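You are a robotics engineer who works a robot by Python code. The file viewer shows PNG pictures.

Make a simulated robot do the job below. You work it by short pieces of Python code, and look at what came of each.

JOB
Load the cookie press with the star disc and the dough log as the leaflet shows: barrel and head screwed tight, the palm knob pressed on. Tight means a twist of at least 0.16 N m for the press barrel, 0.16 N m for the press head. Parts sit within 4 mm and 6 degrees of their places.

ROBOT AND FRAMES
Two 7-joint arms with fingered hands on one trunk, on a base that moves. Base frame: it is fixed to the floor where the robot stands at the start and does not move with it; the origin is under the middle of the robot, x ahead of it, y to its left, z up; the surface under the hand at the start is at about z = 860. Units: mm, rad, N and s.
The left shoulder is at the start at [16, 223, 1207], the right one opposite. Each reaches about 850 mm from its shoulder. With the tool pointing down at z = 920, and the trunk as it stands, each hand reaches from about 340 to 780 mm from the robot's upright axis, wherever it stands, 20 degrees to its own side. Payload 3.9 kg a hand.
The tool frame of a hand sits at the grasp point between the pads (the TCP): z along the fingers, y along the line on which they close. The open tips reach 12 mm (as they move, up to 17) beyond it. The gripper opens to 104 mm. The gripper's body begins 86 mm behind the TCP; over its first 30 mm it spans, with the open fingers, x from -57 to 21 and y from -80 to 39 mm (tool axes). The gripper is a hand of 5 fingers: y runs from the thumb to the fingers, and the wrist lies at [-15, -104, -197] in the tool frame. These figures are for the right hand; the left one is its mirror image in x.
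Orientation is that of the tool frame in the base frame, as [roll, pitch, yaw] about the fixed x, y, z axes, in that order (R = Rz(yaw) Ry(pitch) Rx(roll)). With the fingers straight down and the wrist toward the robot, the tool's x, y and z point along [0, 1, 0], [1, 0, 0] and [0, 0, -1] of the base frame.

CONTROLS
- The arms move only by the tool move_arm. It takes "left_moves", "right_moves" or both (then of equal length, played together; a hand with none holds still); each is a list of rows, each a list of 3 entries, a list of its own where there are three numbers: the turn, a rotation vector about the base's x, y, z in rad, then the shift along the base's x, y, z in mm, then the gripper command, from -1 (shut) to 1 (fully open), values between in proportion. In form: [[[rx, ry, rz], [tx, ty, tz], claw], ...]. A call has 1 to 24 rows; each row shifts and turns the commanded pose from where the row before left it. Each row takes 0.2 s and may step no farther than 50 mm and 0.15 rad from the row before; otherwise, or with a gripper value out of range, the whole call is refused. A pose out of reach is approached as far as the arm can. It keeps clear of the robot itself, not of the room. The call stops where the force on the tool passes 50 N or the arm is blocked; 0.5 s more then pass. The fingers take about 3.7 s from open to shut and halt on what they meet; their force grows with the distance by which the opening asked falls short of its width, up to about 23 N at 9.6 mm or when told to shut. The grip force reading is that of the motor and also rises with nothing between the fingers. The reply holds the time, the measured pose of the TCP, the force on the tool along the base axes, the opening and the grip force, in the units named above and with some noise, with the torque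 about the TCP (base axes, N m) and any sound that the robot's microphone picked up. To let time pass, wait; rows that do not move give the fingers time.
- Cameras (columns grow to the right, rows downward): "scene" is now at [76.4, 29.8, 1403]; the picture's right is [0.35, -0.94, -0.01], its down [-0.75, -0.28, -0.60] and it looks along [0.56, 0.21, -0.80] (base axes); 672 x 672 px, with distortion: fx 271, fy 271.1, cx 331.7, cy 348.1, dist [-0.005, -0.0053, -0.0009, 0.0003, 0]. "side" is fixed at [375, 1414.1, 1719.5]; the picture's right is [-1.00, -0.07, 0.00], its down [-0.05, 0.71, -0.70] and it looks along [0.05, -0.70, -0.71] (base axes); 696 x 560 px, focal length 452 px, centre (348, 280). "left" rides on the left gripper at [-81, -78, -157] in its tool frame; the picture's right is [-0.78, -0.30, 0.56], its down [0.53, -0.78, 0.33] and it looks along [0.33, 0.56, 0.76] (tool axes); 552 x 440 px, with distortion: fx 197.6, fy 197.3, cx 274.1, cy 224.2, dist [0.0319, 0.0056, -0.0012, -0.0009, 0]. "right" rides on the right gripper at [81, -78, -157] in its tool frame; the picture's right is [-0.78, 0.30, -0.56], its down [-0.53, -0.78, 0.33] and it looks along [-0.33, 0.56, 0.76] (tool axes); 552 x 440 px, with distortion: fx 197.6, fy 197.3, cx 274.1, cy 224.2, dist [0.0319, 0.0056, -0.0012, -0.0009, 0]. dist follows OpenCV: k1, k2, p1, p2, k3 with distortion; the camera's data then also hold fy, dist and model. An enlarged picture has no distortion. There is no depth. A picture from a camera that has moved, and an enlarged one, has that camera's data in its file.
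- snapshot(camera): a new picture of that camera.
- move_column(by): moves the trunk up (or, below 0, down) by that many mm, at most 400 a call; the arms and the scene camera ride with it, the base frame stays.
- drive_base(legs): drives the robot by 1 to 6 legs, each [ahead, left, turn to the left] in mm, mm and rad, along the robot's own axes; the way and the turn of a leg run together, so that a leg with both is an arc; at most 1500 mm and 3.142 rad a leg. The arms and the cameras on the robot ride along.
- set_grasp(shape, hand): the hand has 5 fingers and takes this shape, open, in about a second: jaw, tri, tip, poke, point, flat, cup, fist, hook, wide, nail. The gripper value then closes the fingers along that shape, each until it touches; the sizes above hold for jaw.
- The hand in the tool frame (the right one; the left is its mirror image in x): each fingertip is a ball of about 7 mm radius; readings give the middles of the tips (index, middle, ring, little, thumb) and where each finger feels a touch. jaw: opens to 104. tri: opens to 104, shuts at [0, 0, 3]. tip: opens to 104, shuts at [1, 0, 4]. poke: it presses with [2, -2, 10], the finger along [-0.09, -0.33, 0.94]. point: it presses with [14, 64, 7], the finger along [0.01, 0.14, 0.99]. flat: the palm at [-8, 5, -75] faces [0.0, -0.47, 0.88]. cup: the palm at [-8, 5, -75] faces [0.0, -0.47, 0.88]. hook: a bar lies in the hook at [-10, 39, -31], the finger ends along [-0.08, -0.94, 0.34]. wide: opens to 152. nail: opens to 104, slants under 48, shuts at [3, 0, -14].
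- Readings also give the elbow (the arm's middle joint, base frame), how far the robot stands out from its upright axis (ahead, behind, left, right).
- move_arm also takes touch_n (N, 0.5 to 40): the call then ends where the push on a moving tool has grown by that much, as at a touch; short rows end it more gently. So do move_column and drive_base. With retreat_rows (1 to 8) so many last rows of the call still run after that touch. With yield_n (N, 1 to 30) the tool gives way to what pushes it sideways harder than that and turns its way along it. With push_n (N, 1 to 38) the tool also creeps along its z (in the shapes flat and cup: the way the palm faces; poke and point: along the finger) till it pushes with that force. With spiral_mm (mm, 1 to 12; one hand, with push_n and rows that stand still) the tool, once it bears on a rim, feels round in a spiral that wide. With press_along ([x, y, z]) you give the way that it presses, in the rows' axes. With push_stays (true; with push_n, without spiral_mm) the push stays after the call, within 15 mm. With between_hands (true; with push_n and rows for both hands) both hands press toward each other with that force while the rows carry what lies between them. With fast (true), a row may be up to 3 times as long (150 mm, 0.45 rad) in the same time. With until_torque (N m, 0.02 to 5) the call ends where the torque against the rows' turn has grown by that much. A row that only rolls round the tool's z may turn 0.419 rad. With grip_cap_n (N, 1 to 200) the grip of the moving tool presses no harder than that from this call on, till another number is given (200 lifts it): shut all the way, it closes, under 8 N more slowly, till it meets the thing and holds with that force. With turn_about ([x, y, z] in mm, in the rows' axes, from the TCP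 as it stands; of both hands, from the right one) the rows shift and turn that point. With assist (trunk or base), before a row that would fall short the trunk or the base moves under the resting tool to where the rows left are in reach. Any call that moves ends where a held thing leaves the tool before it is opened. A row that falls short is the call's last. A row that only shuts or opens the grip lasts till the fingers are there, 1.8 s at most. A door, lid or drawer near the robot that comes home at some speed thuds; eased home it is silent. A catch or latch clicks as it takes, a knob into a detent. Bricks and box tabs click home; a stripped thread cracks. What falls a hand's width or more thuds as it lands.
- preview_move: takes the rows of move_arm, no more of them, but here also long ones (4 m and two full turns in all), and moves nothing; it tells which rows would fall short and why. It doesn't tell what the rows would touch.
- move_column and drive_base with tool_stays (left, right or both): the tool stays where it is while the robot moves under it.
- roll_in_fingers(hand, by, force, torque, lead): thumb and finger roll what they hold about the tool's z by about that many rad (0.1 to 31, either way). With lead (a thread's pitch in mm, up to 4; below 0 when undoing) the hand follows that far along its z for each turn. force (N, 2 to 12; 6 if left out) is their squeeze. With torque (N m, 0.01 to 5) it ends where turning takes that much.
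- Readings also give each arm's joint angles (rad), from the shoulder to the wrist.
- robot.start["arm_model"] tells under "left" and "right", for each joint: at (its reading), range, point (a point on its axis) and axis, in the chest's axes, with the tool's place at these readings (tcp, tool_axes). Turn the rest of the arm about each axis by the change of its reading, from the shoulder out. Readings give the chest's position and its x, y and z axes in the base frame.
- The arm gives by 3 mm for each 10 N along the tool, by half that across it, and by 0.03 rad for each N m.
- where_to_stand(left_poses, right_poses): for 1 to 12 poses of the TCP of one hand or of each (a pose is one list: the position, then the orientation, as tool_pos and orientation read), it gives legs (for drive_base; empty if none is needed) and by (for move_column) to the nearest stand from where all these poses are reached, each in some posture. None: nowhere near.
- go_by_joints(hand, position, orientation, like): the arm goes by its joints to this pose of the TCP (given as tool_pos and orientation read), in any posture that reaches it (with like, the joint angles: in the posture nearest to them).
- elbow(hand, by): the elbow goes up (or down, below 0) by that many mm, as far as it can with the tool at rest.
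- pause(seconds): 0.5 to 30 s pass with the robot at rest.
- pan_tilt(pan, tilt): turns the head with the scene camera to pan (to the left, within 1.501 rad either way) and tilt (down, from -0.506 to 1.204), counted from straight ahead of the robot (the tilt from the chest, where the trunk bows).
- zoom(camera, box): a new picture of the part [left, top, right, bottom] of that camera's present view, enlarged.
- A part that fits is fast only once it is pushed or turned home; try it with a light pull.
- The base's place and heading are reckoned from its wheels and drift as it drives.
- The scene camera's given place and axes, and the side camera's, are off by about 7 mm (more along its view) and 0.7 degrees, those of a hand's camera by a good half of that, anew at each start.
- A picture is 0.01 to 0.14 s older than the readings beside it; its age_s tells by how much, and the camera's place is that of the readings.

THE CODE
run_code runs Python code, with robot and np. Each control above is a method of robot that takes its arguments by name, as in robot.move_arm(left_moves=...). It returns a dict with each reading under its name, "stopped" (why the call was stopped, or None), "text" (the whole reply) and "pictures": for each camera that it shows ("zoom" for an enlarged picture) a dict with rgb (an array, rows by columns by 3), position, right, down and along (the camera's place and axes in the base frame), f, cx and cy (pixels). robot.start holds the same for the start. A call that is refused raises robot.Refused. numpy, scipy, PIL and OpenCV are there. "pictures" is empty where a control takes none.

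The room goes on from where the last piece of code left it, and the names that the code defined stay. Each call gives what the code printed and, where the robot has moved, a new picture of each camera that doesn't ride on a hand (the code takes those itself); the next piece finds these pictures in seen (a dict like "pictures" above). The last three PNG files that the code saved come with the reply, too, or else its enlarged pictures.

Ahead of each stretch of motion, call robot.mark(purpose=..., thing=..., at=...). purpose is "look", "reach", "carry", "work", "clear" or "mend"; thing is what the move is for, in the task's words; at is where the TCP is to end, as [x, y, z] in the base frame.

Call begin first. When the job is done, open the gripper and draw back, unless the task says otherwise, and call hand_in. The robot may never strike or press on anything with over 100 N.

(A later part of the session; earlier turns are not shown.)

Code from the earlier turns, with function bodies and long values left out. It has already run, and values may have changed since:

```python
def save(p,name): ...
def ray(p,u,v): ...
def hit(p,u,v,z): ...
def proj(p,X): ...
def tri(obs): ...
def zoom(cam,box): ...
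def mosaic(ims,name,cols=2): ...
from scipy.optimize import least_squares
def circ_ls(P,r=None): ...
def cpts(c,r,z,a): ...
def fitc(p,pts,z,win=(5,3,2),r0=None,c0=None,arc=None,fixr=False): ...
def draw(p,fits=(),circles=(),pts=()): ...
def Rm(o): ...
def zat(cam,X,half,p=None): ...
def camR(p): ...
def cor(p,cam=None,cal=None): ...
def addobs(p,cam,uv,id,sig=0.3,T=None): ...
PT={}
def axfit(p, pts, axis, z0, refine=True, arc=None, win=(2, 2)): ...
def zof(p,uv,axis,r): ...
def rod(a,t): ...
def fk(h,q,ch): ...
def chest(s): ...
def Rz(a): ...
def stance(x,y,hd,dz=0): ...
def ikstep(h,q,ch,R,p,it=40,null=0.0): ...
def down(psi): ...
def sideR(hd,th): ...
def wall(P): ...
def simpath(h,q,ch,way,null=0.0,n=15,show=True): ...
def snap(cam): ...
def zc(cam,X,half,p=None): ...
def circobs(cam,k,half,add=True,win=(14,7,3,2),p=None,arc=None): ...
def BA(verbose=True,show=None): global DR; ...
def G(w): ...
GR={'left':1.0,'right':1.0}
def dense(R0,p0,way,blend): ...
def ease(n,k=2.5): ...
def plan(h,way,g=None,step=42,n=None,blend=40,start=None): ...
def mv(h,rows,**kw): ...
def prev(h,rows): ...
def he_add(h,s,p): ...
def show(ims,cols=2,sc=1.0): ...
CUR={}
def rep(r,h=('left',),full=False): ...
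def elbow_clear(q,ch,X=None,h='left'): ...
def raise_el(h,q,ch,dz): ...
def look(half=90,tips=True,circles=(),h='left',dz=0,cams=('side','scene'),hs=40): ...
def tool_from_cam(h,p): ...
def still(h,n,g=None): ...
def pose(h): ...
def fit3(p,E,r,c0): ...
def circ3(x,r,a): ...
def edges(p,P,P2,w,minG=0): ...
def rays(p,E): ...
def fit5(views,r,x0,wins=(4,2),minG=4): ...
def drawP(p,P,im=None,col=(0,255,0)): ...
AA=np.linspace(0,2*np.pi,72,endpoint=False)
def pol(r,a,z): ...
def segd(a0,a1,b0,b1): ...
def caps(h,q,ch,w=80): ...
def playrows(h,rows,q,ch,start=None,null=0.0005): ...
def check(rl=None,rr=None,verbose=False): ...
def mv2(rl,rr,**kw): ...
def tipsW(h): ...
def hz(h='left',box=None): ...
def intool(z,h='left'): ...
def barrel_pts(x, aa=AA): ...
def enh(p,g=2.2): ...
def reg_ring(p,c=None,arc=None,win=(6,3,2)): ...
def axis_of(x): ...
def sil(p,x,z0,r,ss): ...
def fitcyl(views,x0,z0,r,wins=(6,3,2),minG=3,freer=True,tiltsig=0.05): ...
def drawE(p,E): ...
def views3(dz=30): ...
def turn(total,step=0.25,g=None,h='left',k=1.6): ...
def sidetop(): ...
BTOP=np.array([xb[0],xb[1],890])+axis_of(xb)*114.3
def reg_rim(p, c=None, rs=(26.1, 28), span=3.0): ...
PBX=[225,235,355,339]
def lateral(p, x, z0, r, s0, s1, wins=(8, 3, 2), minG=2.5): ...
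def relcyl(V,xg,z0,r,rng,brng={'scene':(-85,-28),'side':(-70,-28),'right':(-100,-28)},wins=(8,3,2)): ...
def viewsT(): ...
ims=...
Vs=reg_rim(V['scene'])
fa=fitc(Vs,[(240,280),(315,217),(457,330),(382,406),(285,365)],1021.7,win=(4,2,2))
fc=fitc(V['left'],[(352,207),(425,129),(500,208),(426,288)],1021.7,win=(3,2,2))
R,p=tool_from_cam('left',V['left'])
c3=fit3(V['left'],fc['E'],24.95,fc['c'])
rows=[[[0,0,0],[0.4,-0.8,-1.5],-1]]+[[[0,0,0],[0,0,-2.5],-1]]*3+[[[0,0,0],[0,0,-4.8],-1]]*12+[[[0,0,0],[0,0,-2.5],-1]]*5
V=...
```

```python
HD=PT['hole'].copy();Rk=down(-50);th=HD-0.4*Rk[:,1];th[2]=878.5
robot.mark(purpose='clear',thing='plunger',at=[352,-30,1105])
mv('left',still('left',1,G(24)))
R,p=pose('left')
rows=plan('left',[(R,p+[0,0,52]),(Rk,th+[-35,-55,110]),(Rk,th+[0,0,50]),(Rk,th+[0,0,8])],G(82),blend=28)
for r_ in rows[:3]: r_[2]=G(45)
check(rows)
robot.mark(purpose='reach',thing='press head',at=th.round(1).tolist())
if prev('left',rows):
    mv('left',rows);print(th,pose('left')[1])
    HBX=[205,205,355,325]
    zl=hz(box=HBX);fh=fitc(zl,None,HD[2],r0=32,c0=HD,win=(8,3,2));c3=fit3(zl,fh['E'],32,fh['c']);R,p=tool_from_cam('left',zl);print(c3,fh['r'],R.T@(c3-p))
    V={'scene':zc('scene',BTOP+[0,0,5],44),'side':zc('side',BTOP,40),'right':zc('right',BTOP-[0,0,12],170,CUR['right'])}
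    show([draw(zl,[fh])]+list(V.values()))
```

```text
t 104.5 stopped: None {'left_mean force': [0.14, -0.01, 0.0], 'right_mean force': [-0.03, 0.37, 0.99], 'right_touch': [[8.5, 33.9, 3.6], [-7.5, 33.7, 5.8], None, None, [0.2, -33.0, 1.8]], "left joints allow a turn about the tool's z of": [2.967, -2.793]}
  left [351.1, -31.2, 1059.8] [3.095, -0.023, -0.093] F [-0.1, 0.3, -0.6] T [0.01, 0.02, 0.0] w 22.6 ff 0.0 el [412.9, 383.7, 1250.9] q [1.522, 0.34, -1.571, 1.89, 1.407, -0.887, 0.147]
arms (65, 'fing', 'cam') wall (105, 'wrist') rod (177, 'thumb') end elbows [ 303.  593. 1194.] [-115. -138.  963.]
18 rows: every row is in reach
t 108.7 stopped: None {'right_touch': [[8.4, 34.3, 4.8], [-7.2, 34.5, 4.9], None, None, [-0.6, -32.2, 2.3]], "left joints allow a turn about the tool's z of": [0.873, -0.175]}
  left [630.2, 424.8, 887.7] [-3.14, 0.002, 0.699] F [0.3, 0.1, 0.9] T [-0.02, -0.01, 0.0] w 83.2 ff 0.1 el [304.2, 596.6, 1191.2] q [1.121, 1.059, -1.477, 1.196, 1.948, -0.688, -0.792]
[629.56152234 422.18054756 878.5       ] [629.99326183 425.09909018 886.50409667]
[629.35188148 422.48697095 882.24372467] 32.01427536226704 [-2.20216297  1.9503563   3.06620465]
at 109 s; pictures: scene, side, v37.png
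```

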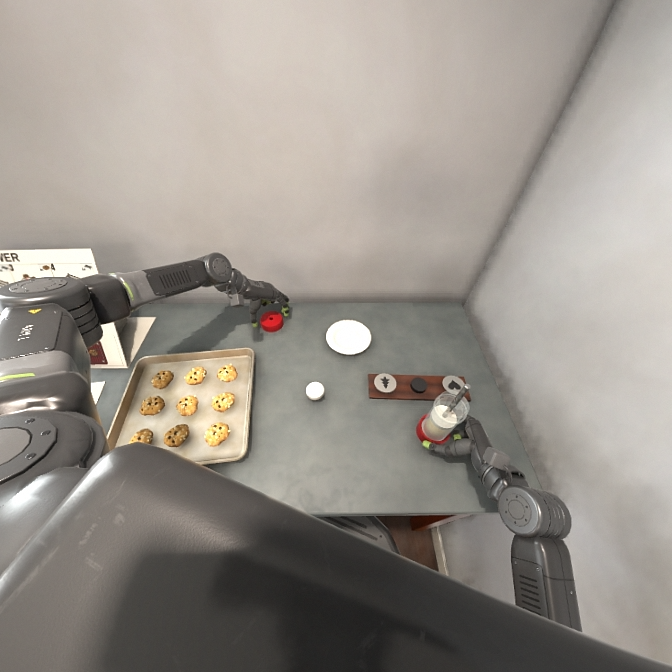

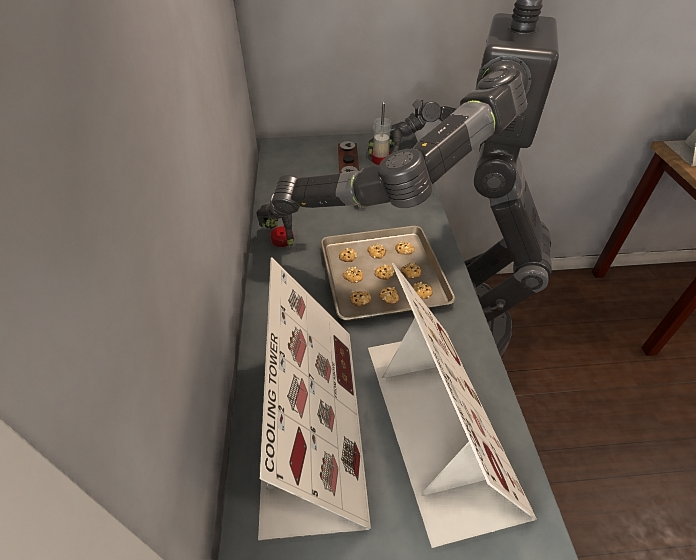

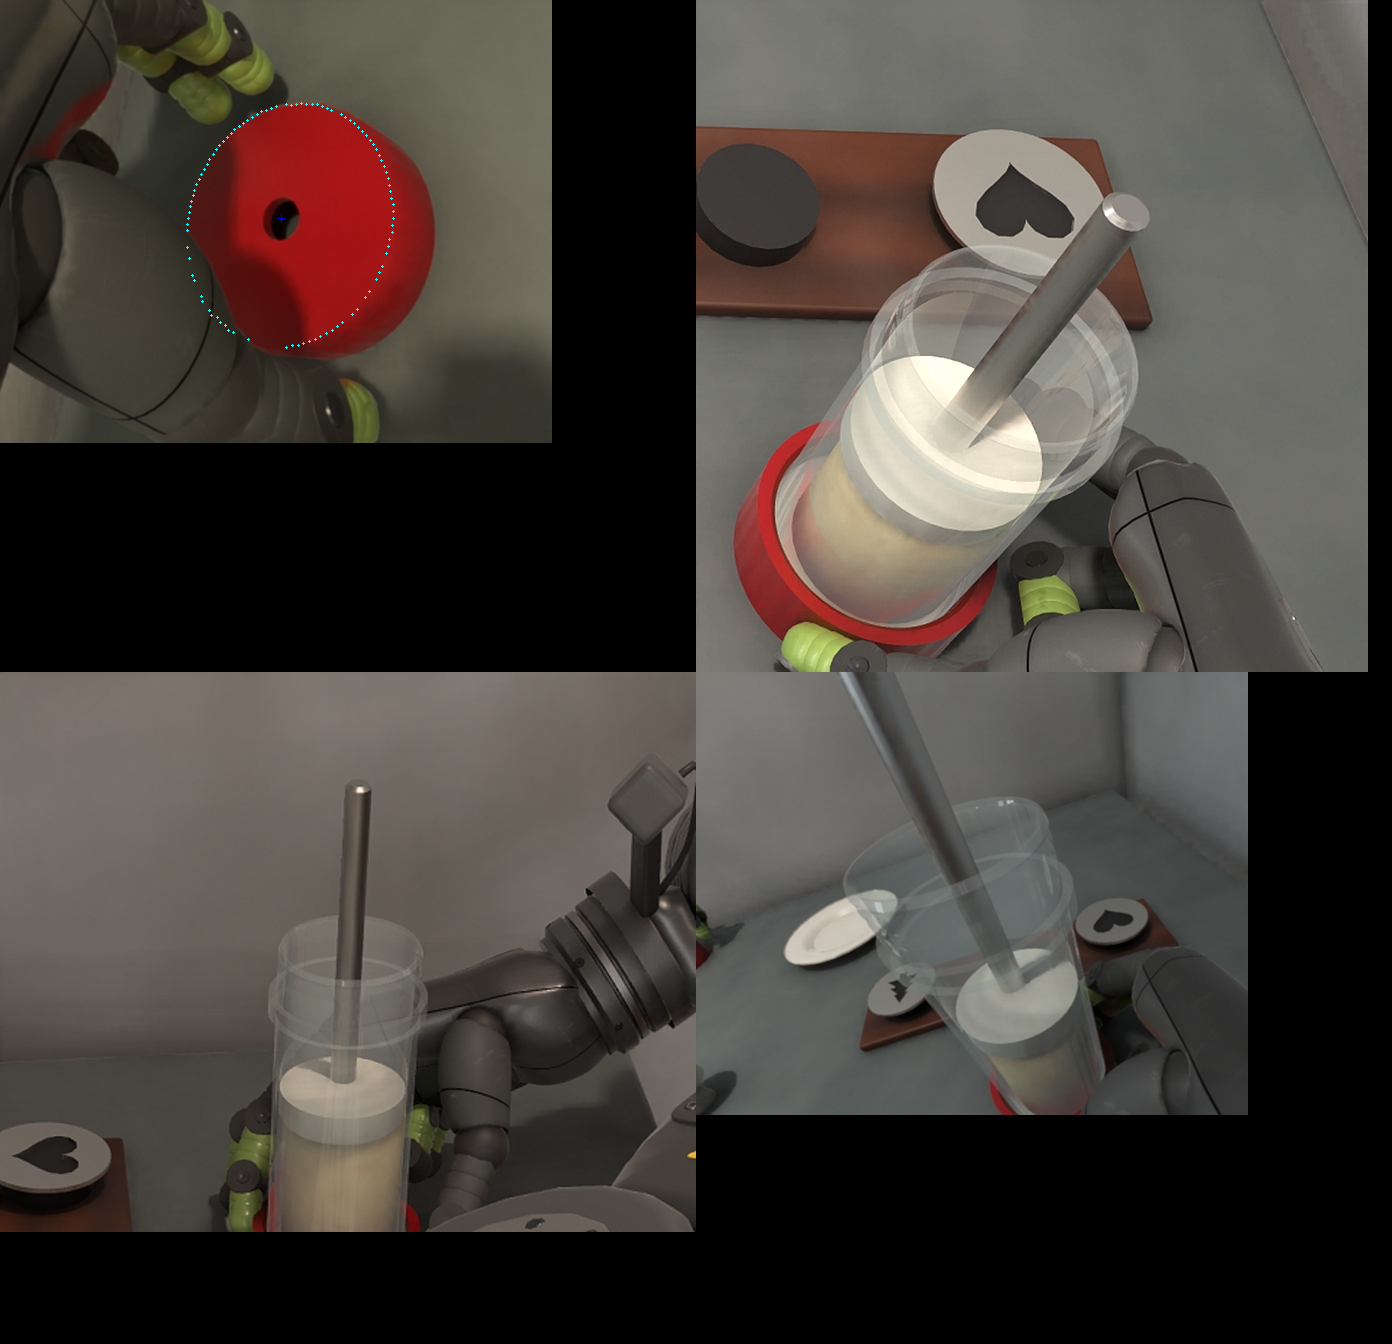

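```python
zs_=zc('scene',BTOP+[0,0,30],34);Vs=reg_rim(zs_)
X,res=tri([(V['scene'],430,213),(V['side'],358,113)]);print(X,res)
ft=fitc(Vs,None,X[2],r0=3.6,c0=X-[.6,0,0],win=(3,2));print(ft['c'],ft['r'])
d,sl,ims=relcyl(V,np.array([BTOP[0],BTOP[1],0,0]),1070,4.9,{'scene':(-100,-6),'side':(-100,-6),'right':(-100,-30)},wins=(6,3,2))
RT=np.array([BTOP[0]+d[0],BTOP[1]+d[1],X[2]]);print(RT)
sh=R@np.array([-2.2,1.65,7.6])
mv('left',[[[0,0,0],(sh/2).tolist(),G(72)]]*2+still('left',1,G(68))+still('left',1,G(48)),grip_cap_n=8);print(pose('left')[1])
def head_in_tool(x0=None):
    zl=hz(box=HBX);t=intool(zl);x,Es=fit5([(t,None)],32,x0 if x0 is not None else [0,0,-4.5,0,0],wins=(8,4,2,2),minG=3);print('head in tool',x[:3].round(2),np.degrees(x[3:]).round(2));return x,drawP(t,np.r_[circ3(x,32,AA),circ3(x,5.7,AA[::4])])
xh,im=head_in_tool()
show([draw(Vs,[ft],circles=[(BTOP,26),(BTOP,28)]),im])
```

```text
rim in scene [0.  0.8 0. ] 1286.0
[ 350.9547731   -31.26884088 1070.37730853] [np.float64(0.4264913474040995), np.float64(0.4264913474041975)]
[ 350.1905503   -30.96047951 1070.37730853] 3.902497622369594
  scene barrel off 0.64 slope 0.1 r 28.08 74 | obj -0.09 0.12 r 5.02 80
  side barrel off -0.91 slope 0.01 r 28.1 74 | obj 0.48 0.1 r 4.95 82
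  right barrel off -0.1 slope -0.03 r 28.2 78 | obj -0.62 -0.07 r 4.99 63
 offset [ 0.49 -0.49] lean deg [0.14 0.  ] res [-0.02  0.01  0.01]
[ 352.20751989  -32.70895184 1070.37730853]
t 111.6 stopped: None {'left_mean force': [0.01, 0.11, 0.01], 'left_touch': [[-8.3, 31.9, 4.2], [7.3, 31.6, 4.2], None, None, [-0.7, -34.9, 2.4]], 'right_mean force': [-0.39, 0.05, 1.0], 'right_touch': [[7.5, 33.9, 3.5], [-8.3, 34.0, 4.2], None, None, [-0.8, -32.5, 2.0]], "left joints allow a turn about the tool's z of": [0.873, -0.175]}
  left [628.8, 420.9, 878.8] [-3.138, 0.002, 0.699] F [0.2, 0.9, -0.1] T [-0.01, -0.01, -0.01] w 62.6 ff 7.6 el [306.8, 593.3, 1190.8] q [1.107, 1.049, -1.478, 1.196, 1.941, -0.67, -0.787]
[628.57317075 420.31523028 878.32645064]
head in tool [-0.35 -0.88 -5.67] [0.48 0.04]
at 112 s; pictures: scene, side, v38.png
```

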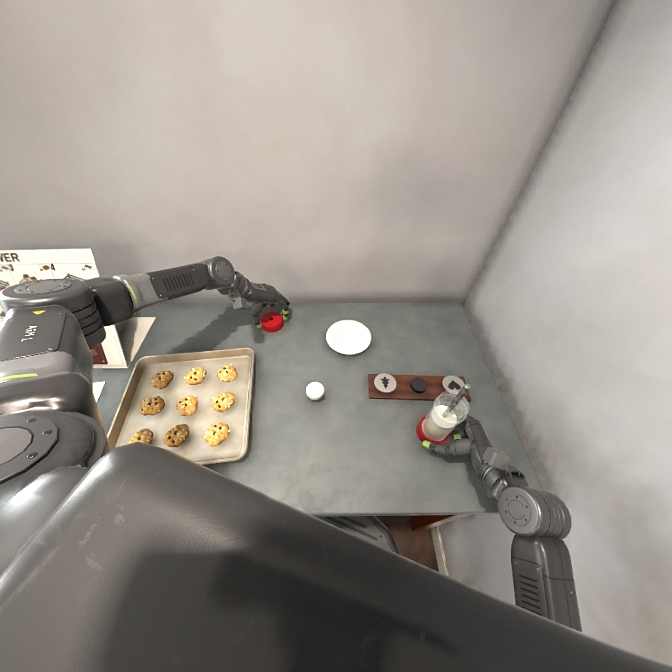

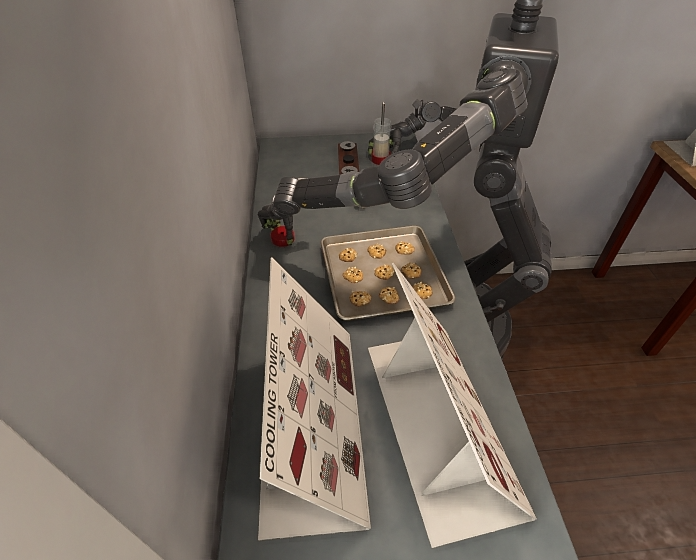

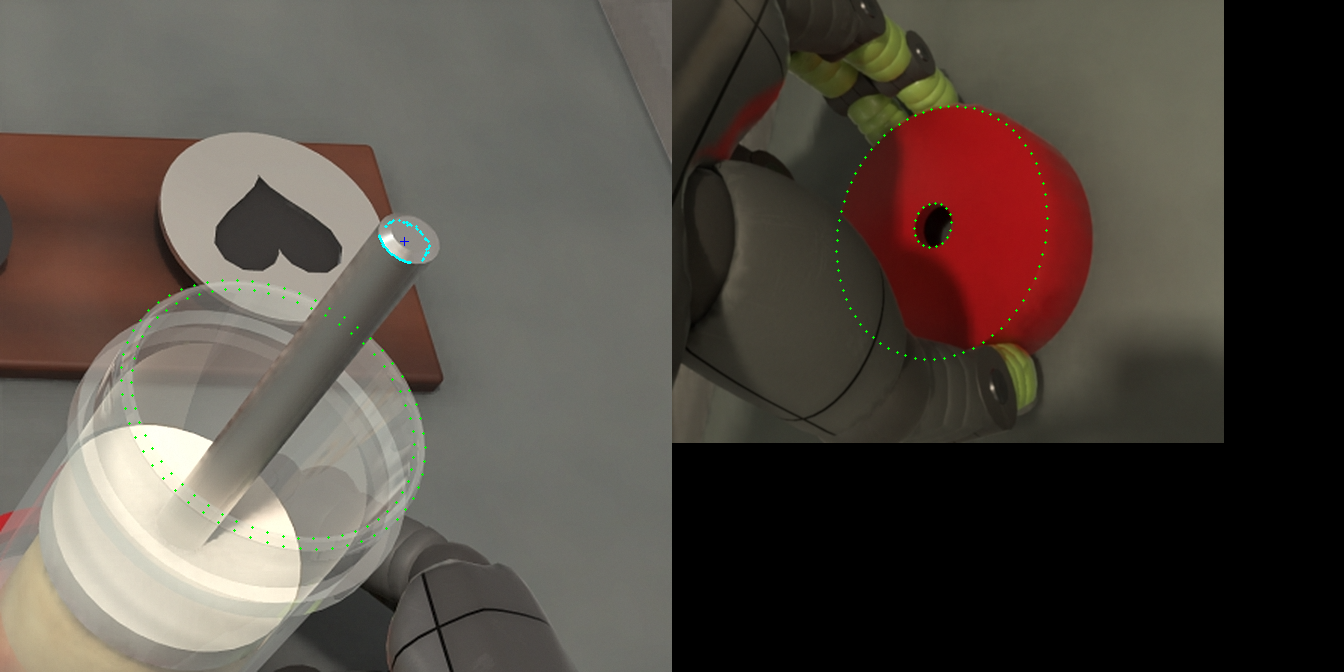

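```python
Rk2=down(-92);t7=RT-Rk2@xh[:3];t7[2]=1080
robot.mark(purpose='carry',thing='press head',at=[RT[0],RT[1],1011])
R,p=pose('left')
rows=plan('left',[(Rk,p+[0,0,50]),(Rk2,[395,40,1116]),(Rk2,t7+[0,0,36]),(Rk2,t7)],step=38,blend=30)
check(rows)
if prev('left',rows):
    mv('left',rows);print(t7,pose('left')[1])
    xh,im=head_in_tool(xh);R,p=pose('left');HC=p+R@xh[:3];print(HC,HC-RT)
    V={'scene':zc('scene',BTOP+[0,0,20],52),'side':zc('side',BTOP,40),'right':zc('right',BTOP-[0,0,12],170,CUR['right'])}
    show([im]+[draw(v,circles=[(HC,32),(BTOP,28)]) for v in V.values()])
```

```text
arms (70, 'fing', 'cam') wall (106, 'wrist') rod (181, 'thumb') end elbows [ 413.  370. 1266.] [-114. -138.  963.]
20 rows: every row is in reach
t 116.8 stopped: None {'left_touch': [[-8.5, 31.6, 4.2], [6.8, 32.0, 3.2], None, None, [-0.3, -34.9, 2.2]], 'right_touch': [[7.8, 34.5, 4.3], [-7.8, 33.9, 4.7], None, None, [-0.7, -33.1, 1.7]], "left joints allow a turn about the tool's z of": [2.967, -2.793]}
  left [354.4, -33.4, 1078.6] [3.133, -0.002, -0.031] F [-0.2, 0.3, -0.3] T [-0.05, 0.01, -0.03] w 62.6 ff 8.4 el [415.4, 373.1, 1276.0] q [1.604, 0.318, -1.574, 1.869, 1.468, -0.927, 0.22]
[ 352.52681271  -33.60527898 1080.        ] [ 353.93989508  -32.77541994 1078.7901504 ]
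head in tool [-0.11 -0.38 -4.58] [-0.12  0.71]
[ 353.82970219  -32.35148307 1083.3711996 ] [ 1.6221823   0.35746876 12.99389107]
at 117 s; pictures: scene, side, v39.png
```

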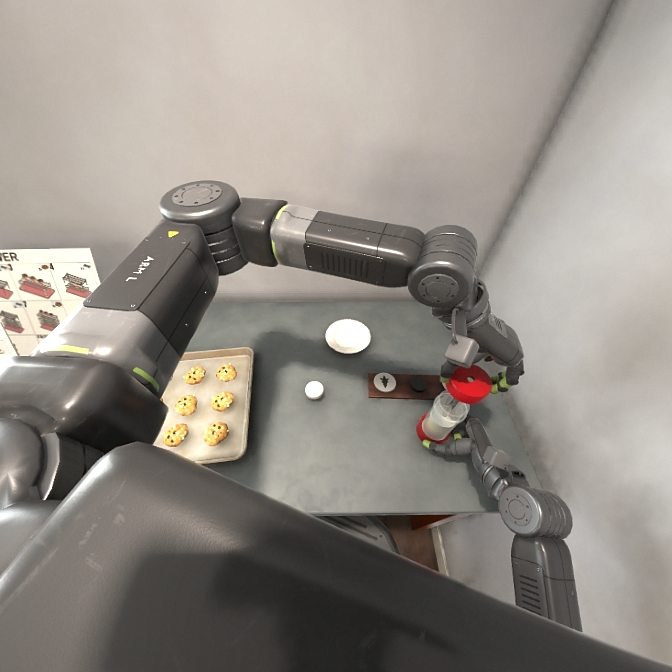

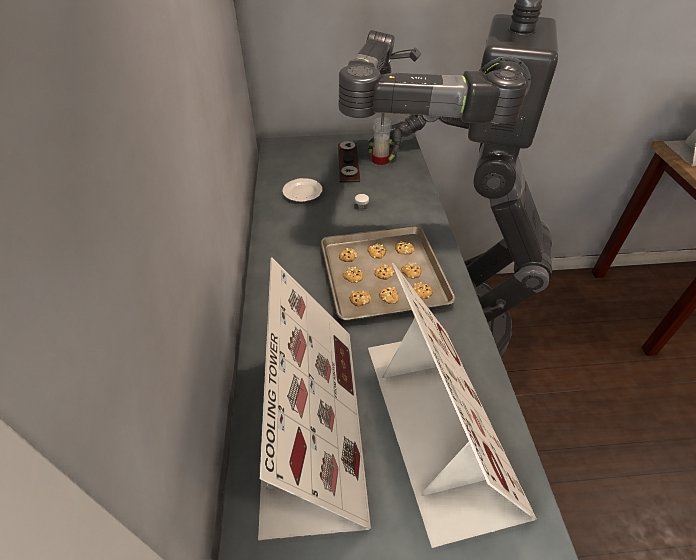

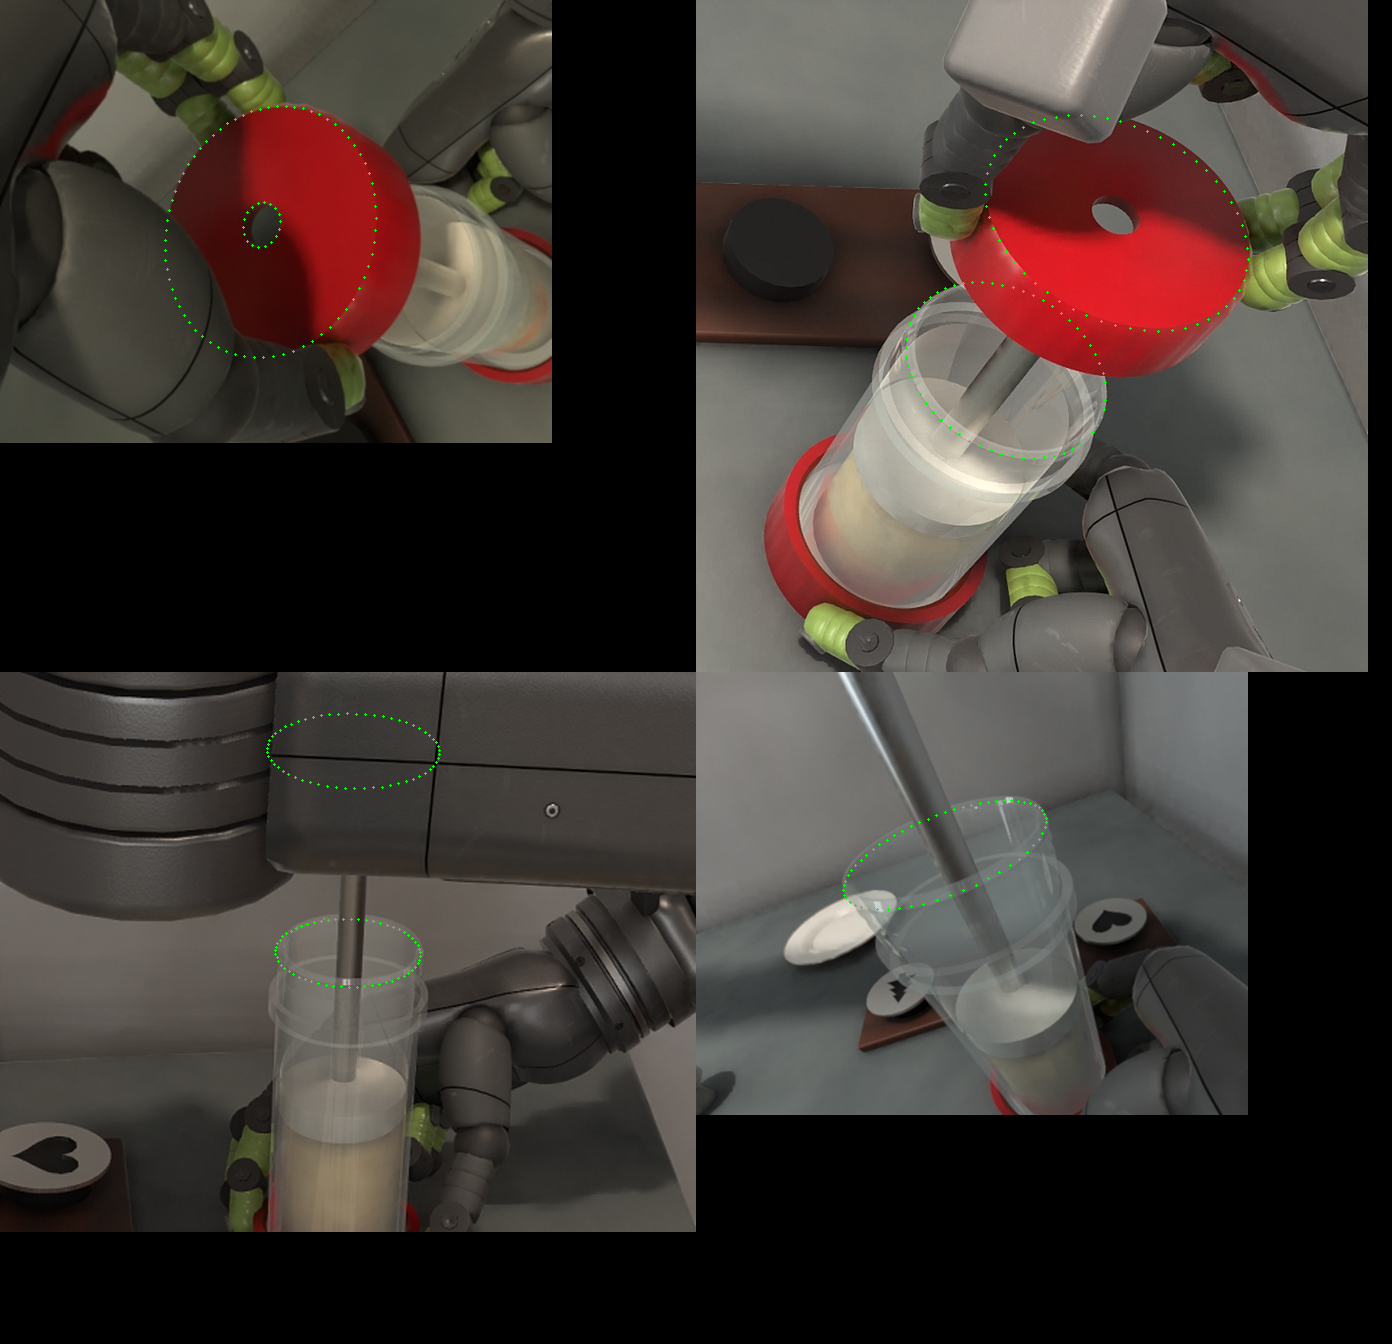

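```python
zs_=zc('scene',BTOP+[0,0,45],38);Vs=reg_rim(zs_)
fa=fitc(Vs,None,HC[2],r0=32,c0=HC,win=(6,3,2));fb=fitc(Vs,None,HC[2],r0=5.7,c0=fa['c'],win=(3,2))
c3=fit3(Vs,fa['E'],31.95,fa['c']);print(fa['c']-RT,fa['r'],fb['c']-RT,fb['r'],c3-RT)
O=lateral(Vs,np.array([RT[0],RT[1],0,0]),1070,5,-100,-45,wins=(4,2));print('rod lateral',O['pos']-RT[:2]@O['e'],O['e'])
zl=hz(box=[255,235,385,339]);Vl=reg_rim(zl);R,p=tool_from_cam('left',zl);print('by hand camera',p+R@xh[:3]+(Vl['position']-zl['position'])-RT)
show([draw(Vs,[fa,fb],circles=[(BTOP,26),(BTOP,28)]),draw(Vl,circles=[(BTOP,26),(BTOP,28)])])
```

```text
rim in scene [ 0.2 -0.6  0. ] 1033.0
[ 2.85586123  0.800165   12.99389107] 32.5305985784391 [ 2.56362287  0.60690812 12.99389107] 5.834111210612665 [-1.88527353  4.27813418 19.81837322]
rod lateral 0.23980329306255044 [0.59690896 0.80230898]
 rim in left [-1.6  0.4  0. ] 520.0
by hand camera [ 2.76255327  0.57951293 13.18428685]
at 117 s; pictures: v40.png
```

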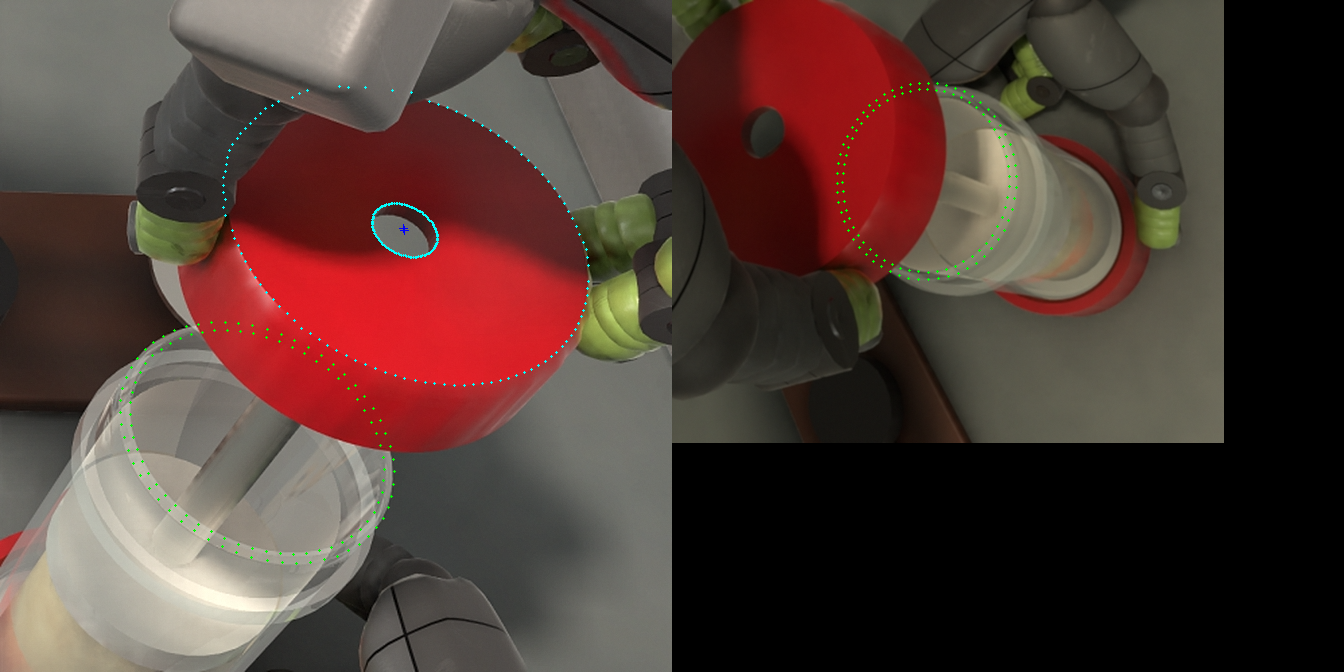

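```python
g=GR['left']
rows=[[[0.004,0,0],[-2.3,-0.5,-2],g]]+[[[0,0,0],[0,0,-2.5],g]]*7
mv('left',rows,touch_n=2.0);print(pose('left')[1])
xh,im=head_in_tool(xh);show([im,zc('scene',BTOP+[0,0,45],38)])
```

```text
t 118.8 stopped: None {'left_touch': [[-8.8, 32.4, 4.6], [7.3, 32.3, 4.3], None, None, [0.2, -34.0, 3.0]], 'right_touch': [[8.5, 33.7, 4.3], [-8.2, 34.2, 5.5], None, None, [0.0, -33.2, 2.2]], "left joints allow a turn about the tool's z of": [2.967, -2.793]}
  left [350.6, -34.8, 1060.8] [-3.139, 0.0, -0.031] F [0.3, 0.9, -1.1] T [0.02, -0.02, 0.04] w 60.8 ff 7.8 el [416.4, 369.7, 1264.8] q [1.576, 0.304, -1.599, 1.866, 1.428, -0.915, 0.234]
[ 350.9710394   -34.09419159 1060.87561655]
head in tool [ 0.12 -0.23 -4.59] [ 0.71 -0.73]
at 119 s; pictures: scene, side, v41.png
```

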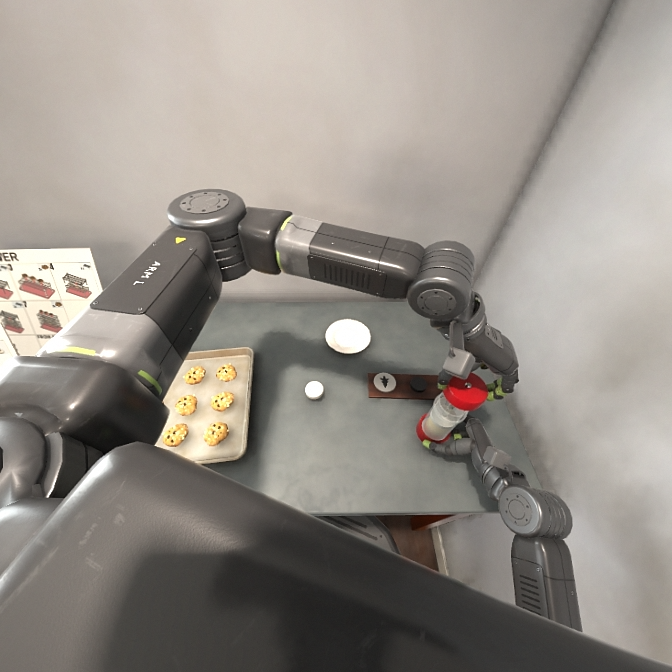

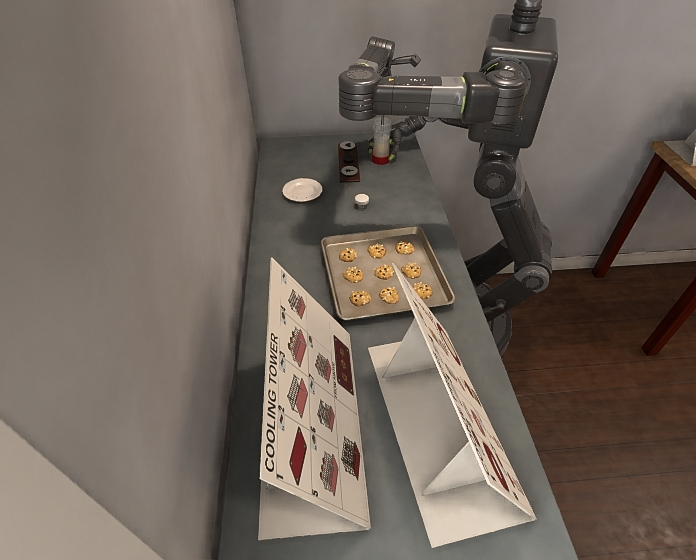

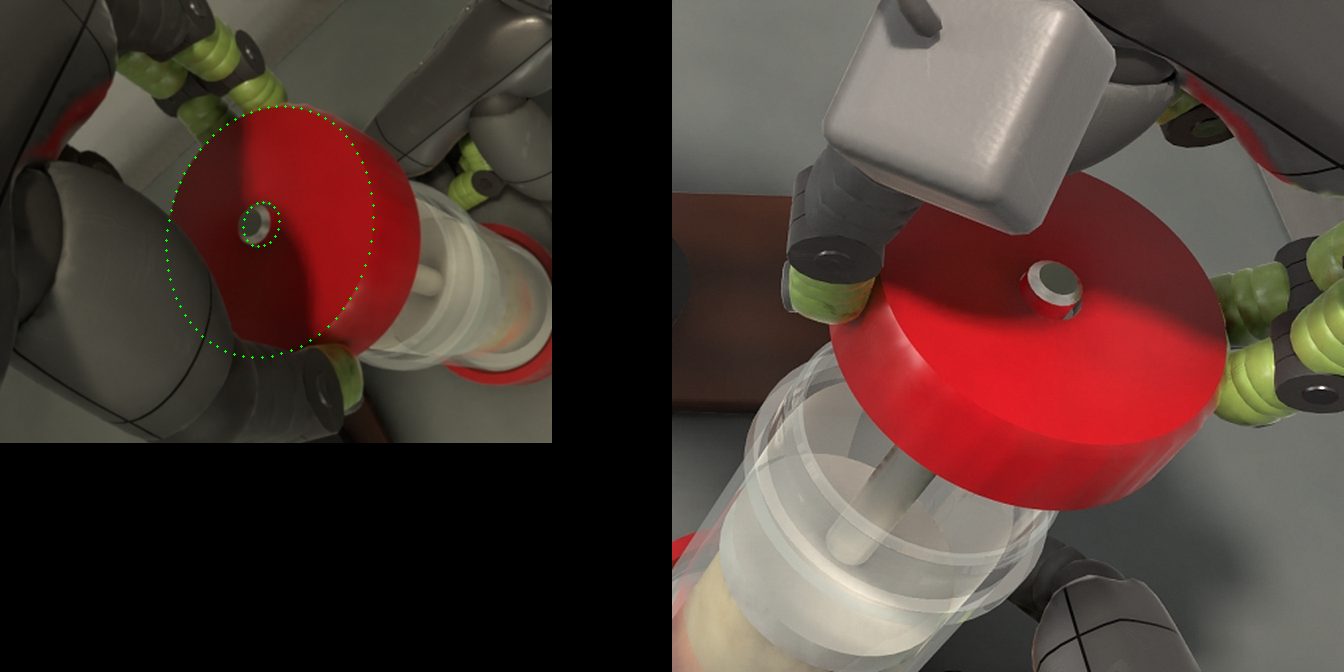

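```python
Rk3=down(28);t8=np.array([351.5,-32.5,1026.5])
rows=plan('left',[(Rk3,t8)],step=48);check(rows)
if prev('left',rows):
    mv('left',rows);print(pose('left')[1])
    xh,im=head_in_tool(xh);R,p=pose('left');HC=p+R@xh[:3];print(HC-BTOP)
    V={'scene':zc('scene',BTOP-[0,0,10],40),'side':zc('side',BTOP-[0,0,10],36),'right':zc('right',BTOP-[0,0,12],170,CUR['right'])}
    d,sl,ims=relcyl(V,np.array([HC[0],HC[1],0,0]),HC[2]-14,33,{'scene':(-6,8),'side':(-6,8),'right':(-6,8)},wins=(8,3,2))
    show([im]+ims)
```

```text
arms (28, 'thumb', 'cam') wall (105, 'wrist') rod (208, 'elbow') end elbows [ 369.  200. 1302.] [-114. -137.  960.]
17 rows: every row is in reach
t 122.6 stopped: None {'left_touch': [[-9.2, 32.9, 3.8], [7.6, 31.6, 3.6], None, None, [-0.7, -34.5, 2.9]], 'right_touch': [[7.4, 33.6, 4.0], [-8.1, 34.0, 5.0], None, None, [0.2, -32.9, 1.8]], "left joints allow a turn about the tool's z of": [5.061, -0.698]}
  left [351.0, -32.2, 1026.2] [3.137, 0.001, 2.056] F [0.2, 0.9, -0.9] T [-0.01, 0.01, -0.01] w 61.1 ff 8.2 el [374.0, 209.1, 1249.6] q [1.513, -0.206, -1.672, 1.625, 1.122, -2.016, 2.475]
[ 350.99293075  -32.32142948 1025.6481365 ]
head in tool [-0.68 -0.74 -5.32] [ 0.85 -1.09]
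[-1.10054654 -1.05922403 26.66300487]
  scene barrel off -0.66 slope 0.06 r 28.04 78 | obj -0.99 1.32 r 32.16 20
  side barrel off -1.18 slope -0.04 r 28.07 79 | obj -2.44 -0.59 r 32.57 70
  right barrel off -0.24 slope -0.12 r 28.36 78 | obj -1.07 0.45 r 34.06 81
 offset [-1.78 -0.91] lean deg [-0.08  0.96] res [-0.81  0.67  0.68]
at 123 s; pictures: scene, side, v42.png
```

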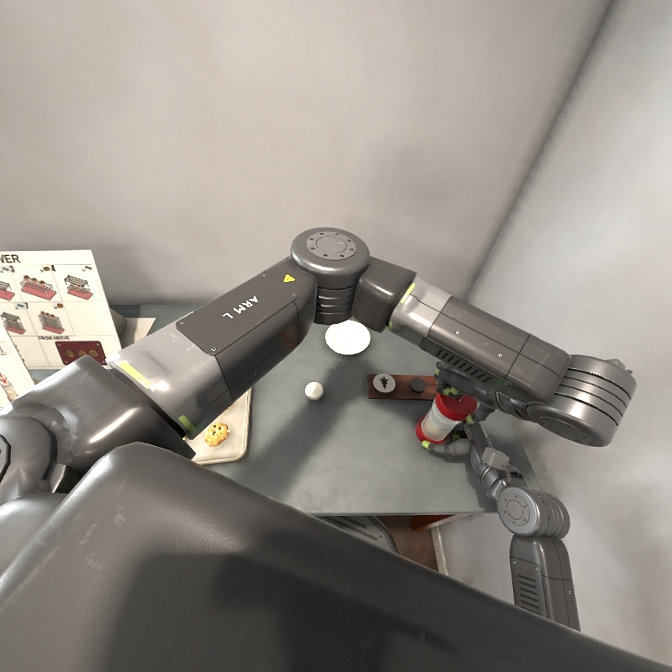

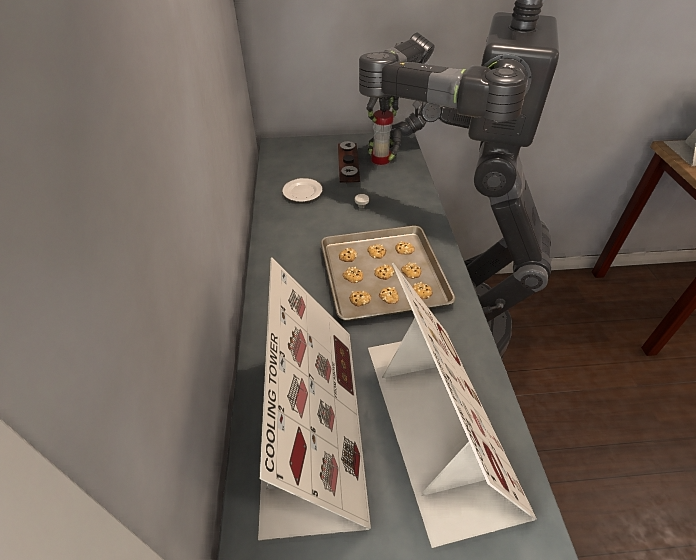

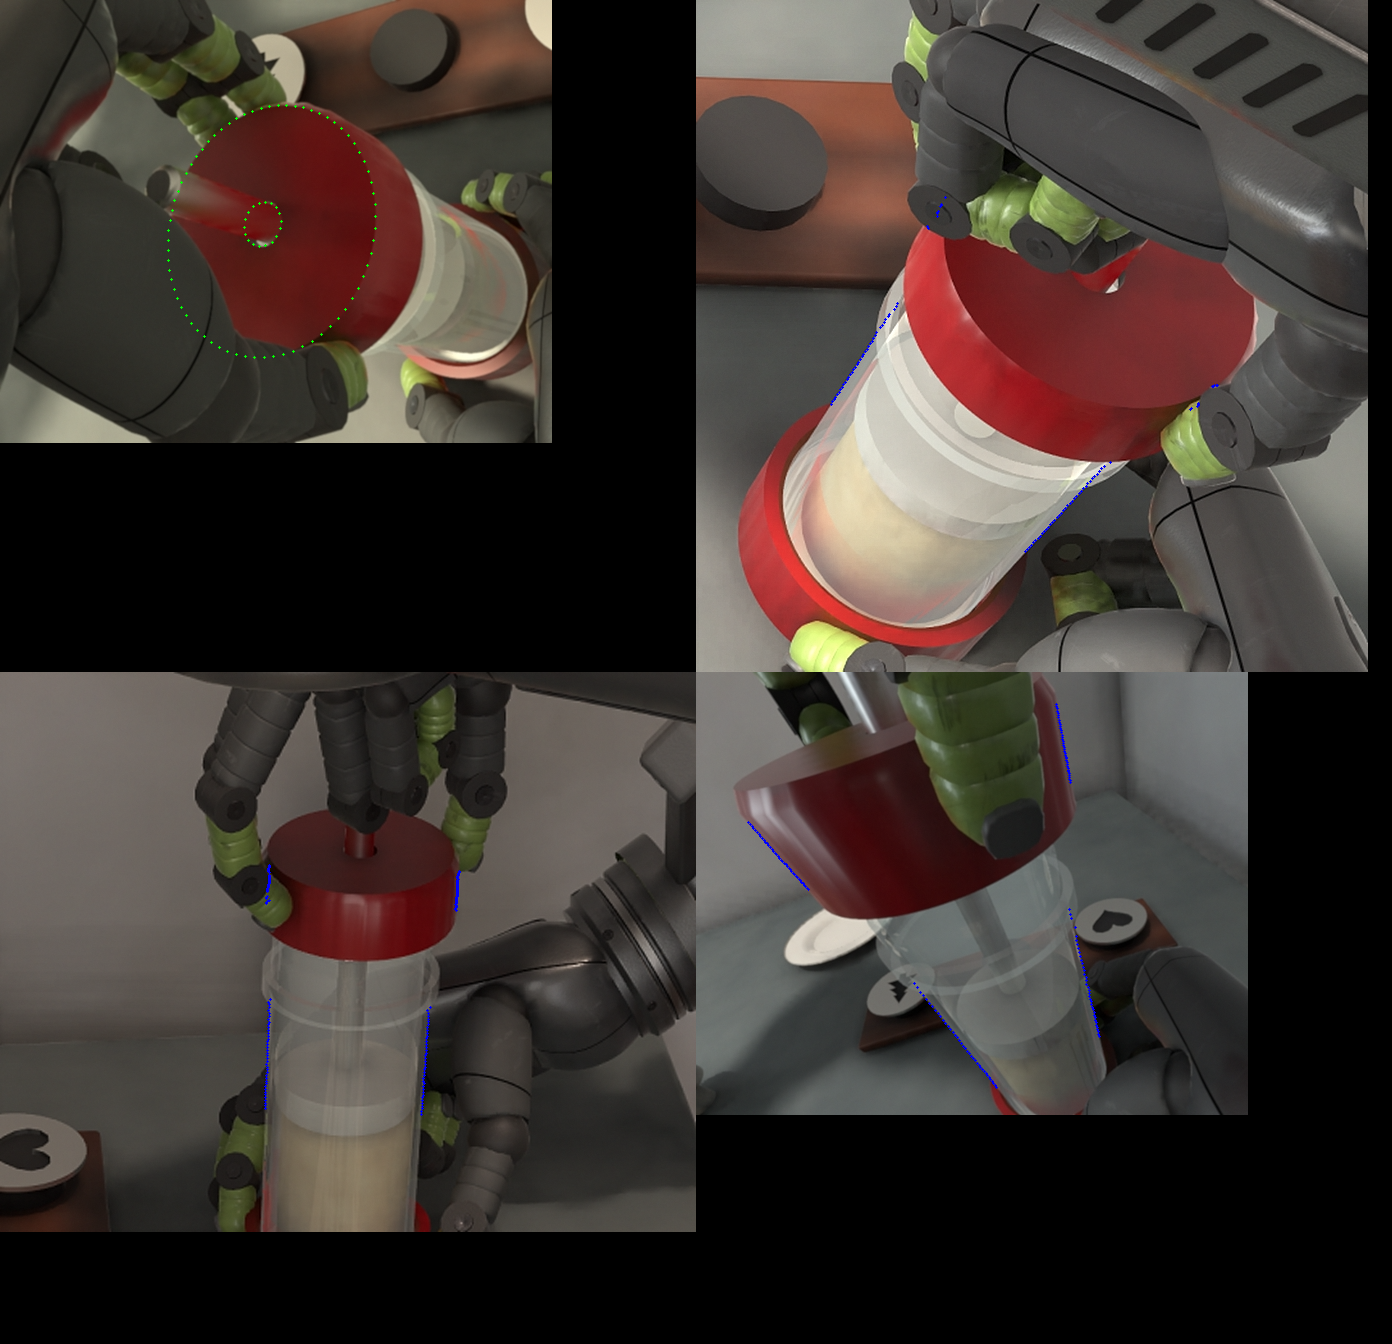

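```python
rows=[[[0,0,0],[1.8,1.3,-1],g]]+[[[0,0,0],[0,0,-2.2],g]]*10
mv('left',rows,touch_n=2.5);print(pose('left')[1])
xh,im=head_in_tool(xh);R,p=pose('left');HC=p+R@xh[:3];print(HC-BTOP)
V={'scene':zc('scene',BTOP-[0,0,10],40),'side':zc('side',BTOP-[0,0,10],36),'right':zc('right',BTOP-[0,0,12],170,CUR['right'])}
d,sl,ims=relcyl(V,np.array([HC[0],HC[1],0,0]),HC[2]-14,33,{'scene':(-6,8),'side':(-6,8),'right':(-6,8)},wins=(8,3,2))
show([im]+ims)
```

```text
t 124.6 stopped: stopped in row 8 (left hand): the force on the tool changed by as much as was asked; the commanded pose now lies on the row's line, as far along as the tool got {'left_touch': [[-8.5, 31.2, 4.3], [7.0, 31.9, 3.6], None, None, [-1.0, -35.0, 2.4]], 'right_touch': [[8.0, 34.2, 4.2], [-8.1, 33.7, 4.9], None, None, [0.3, -33.1, 2.1]], "left joints allow a turn about the tool's z of": [5.061, -0.698], 'stopped in row 8 (left hand)': "the force on the tool changed by as much as was asked; the commanded pose now lies on the row's line, as far along as the tool got"}
  left [352.7, -32.4, 1016.3] [3.137, 0.0, 2.054] F [0.9, 0.3, 0.5] T [0.0, 0.01, 0.01] w 62.2 ff 8.0 el [373.7, 208.2, 1246.5] q [1.496, -0.202, -1.686, 1.621, 1.105, -2.002, 2.473]
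[ 352.6351306   -31.84946958 1015.45260058]
head in tool [ 0.06 -0.92 -4.92] [ 0.48 -0.31]
[ 5.11846495e-02 -1.20447707e-02  1.60746742e+01]
  scene barrel off -0.66 slope 0.14 r 28.03 73 | obj -0.0 -3.19 r 32.46 22
  side barrel off -1.15 slope -0.08 r 28.07 79 | obj -0.99 -0.26 r 32.81 69
  right barrel off -0.27 slope -0.11 r 28.34 78 | obj 0.13 -0.6 r 34.0 78
 offset [-0.74  0.18] lean deg [-1.14 -1.86] res [-0.3   0.25  0.25]
at 125 s; pictures: scene, side, v43.png
```

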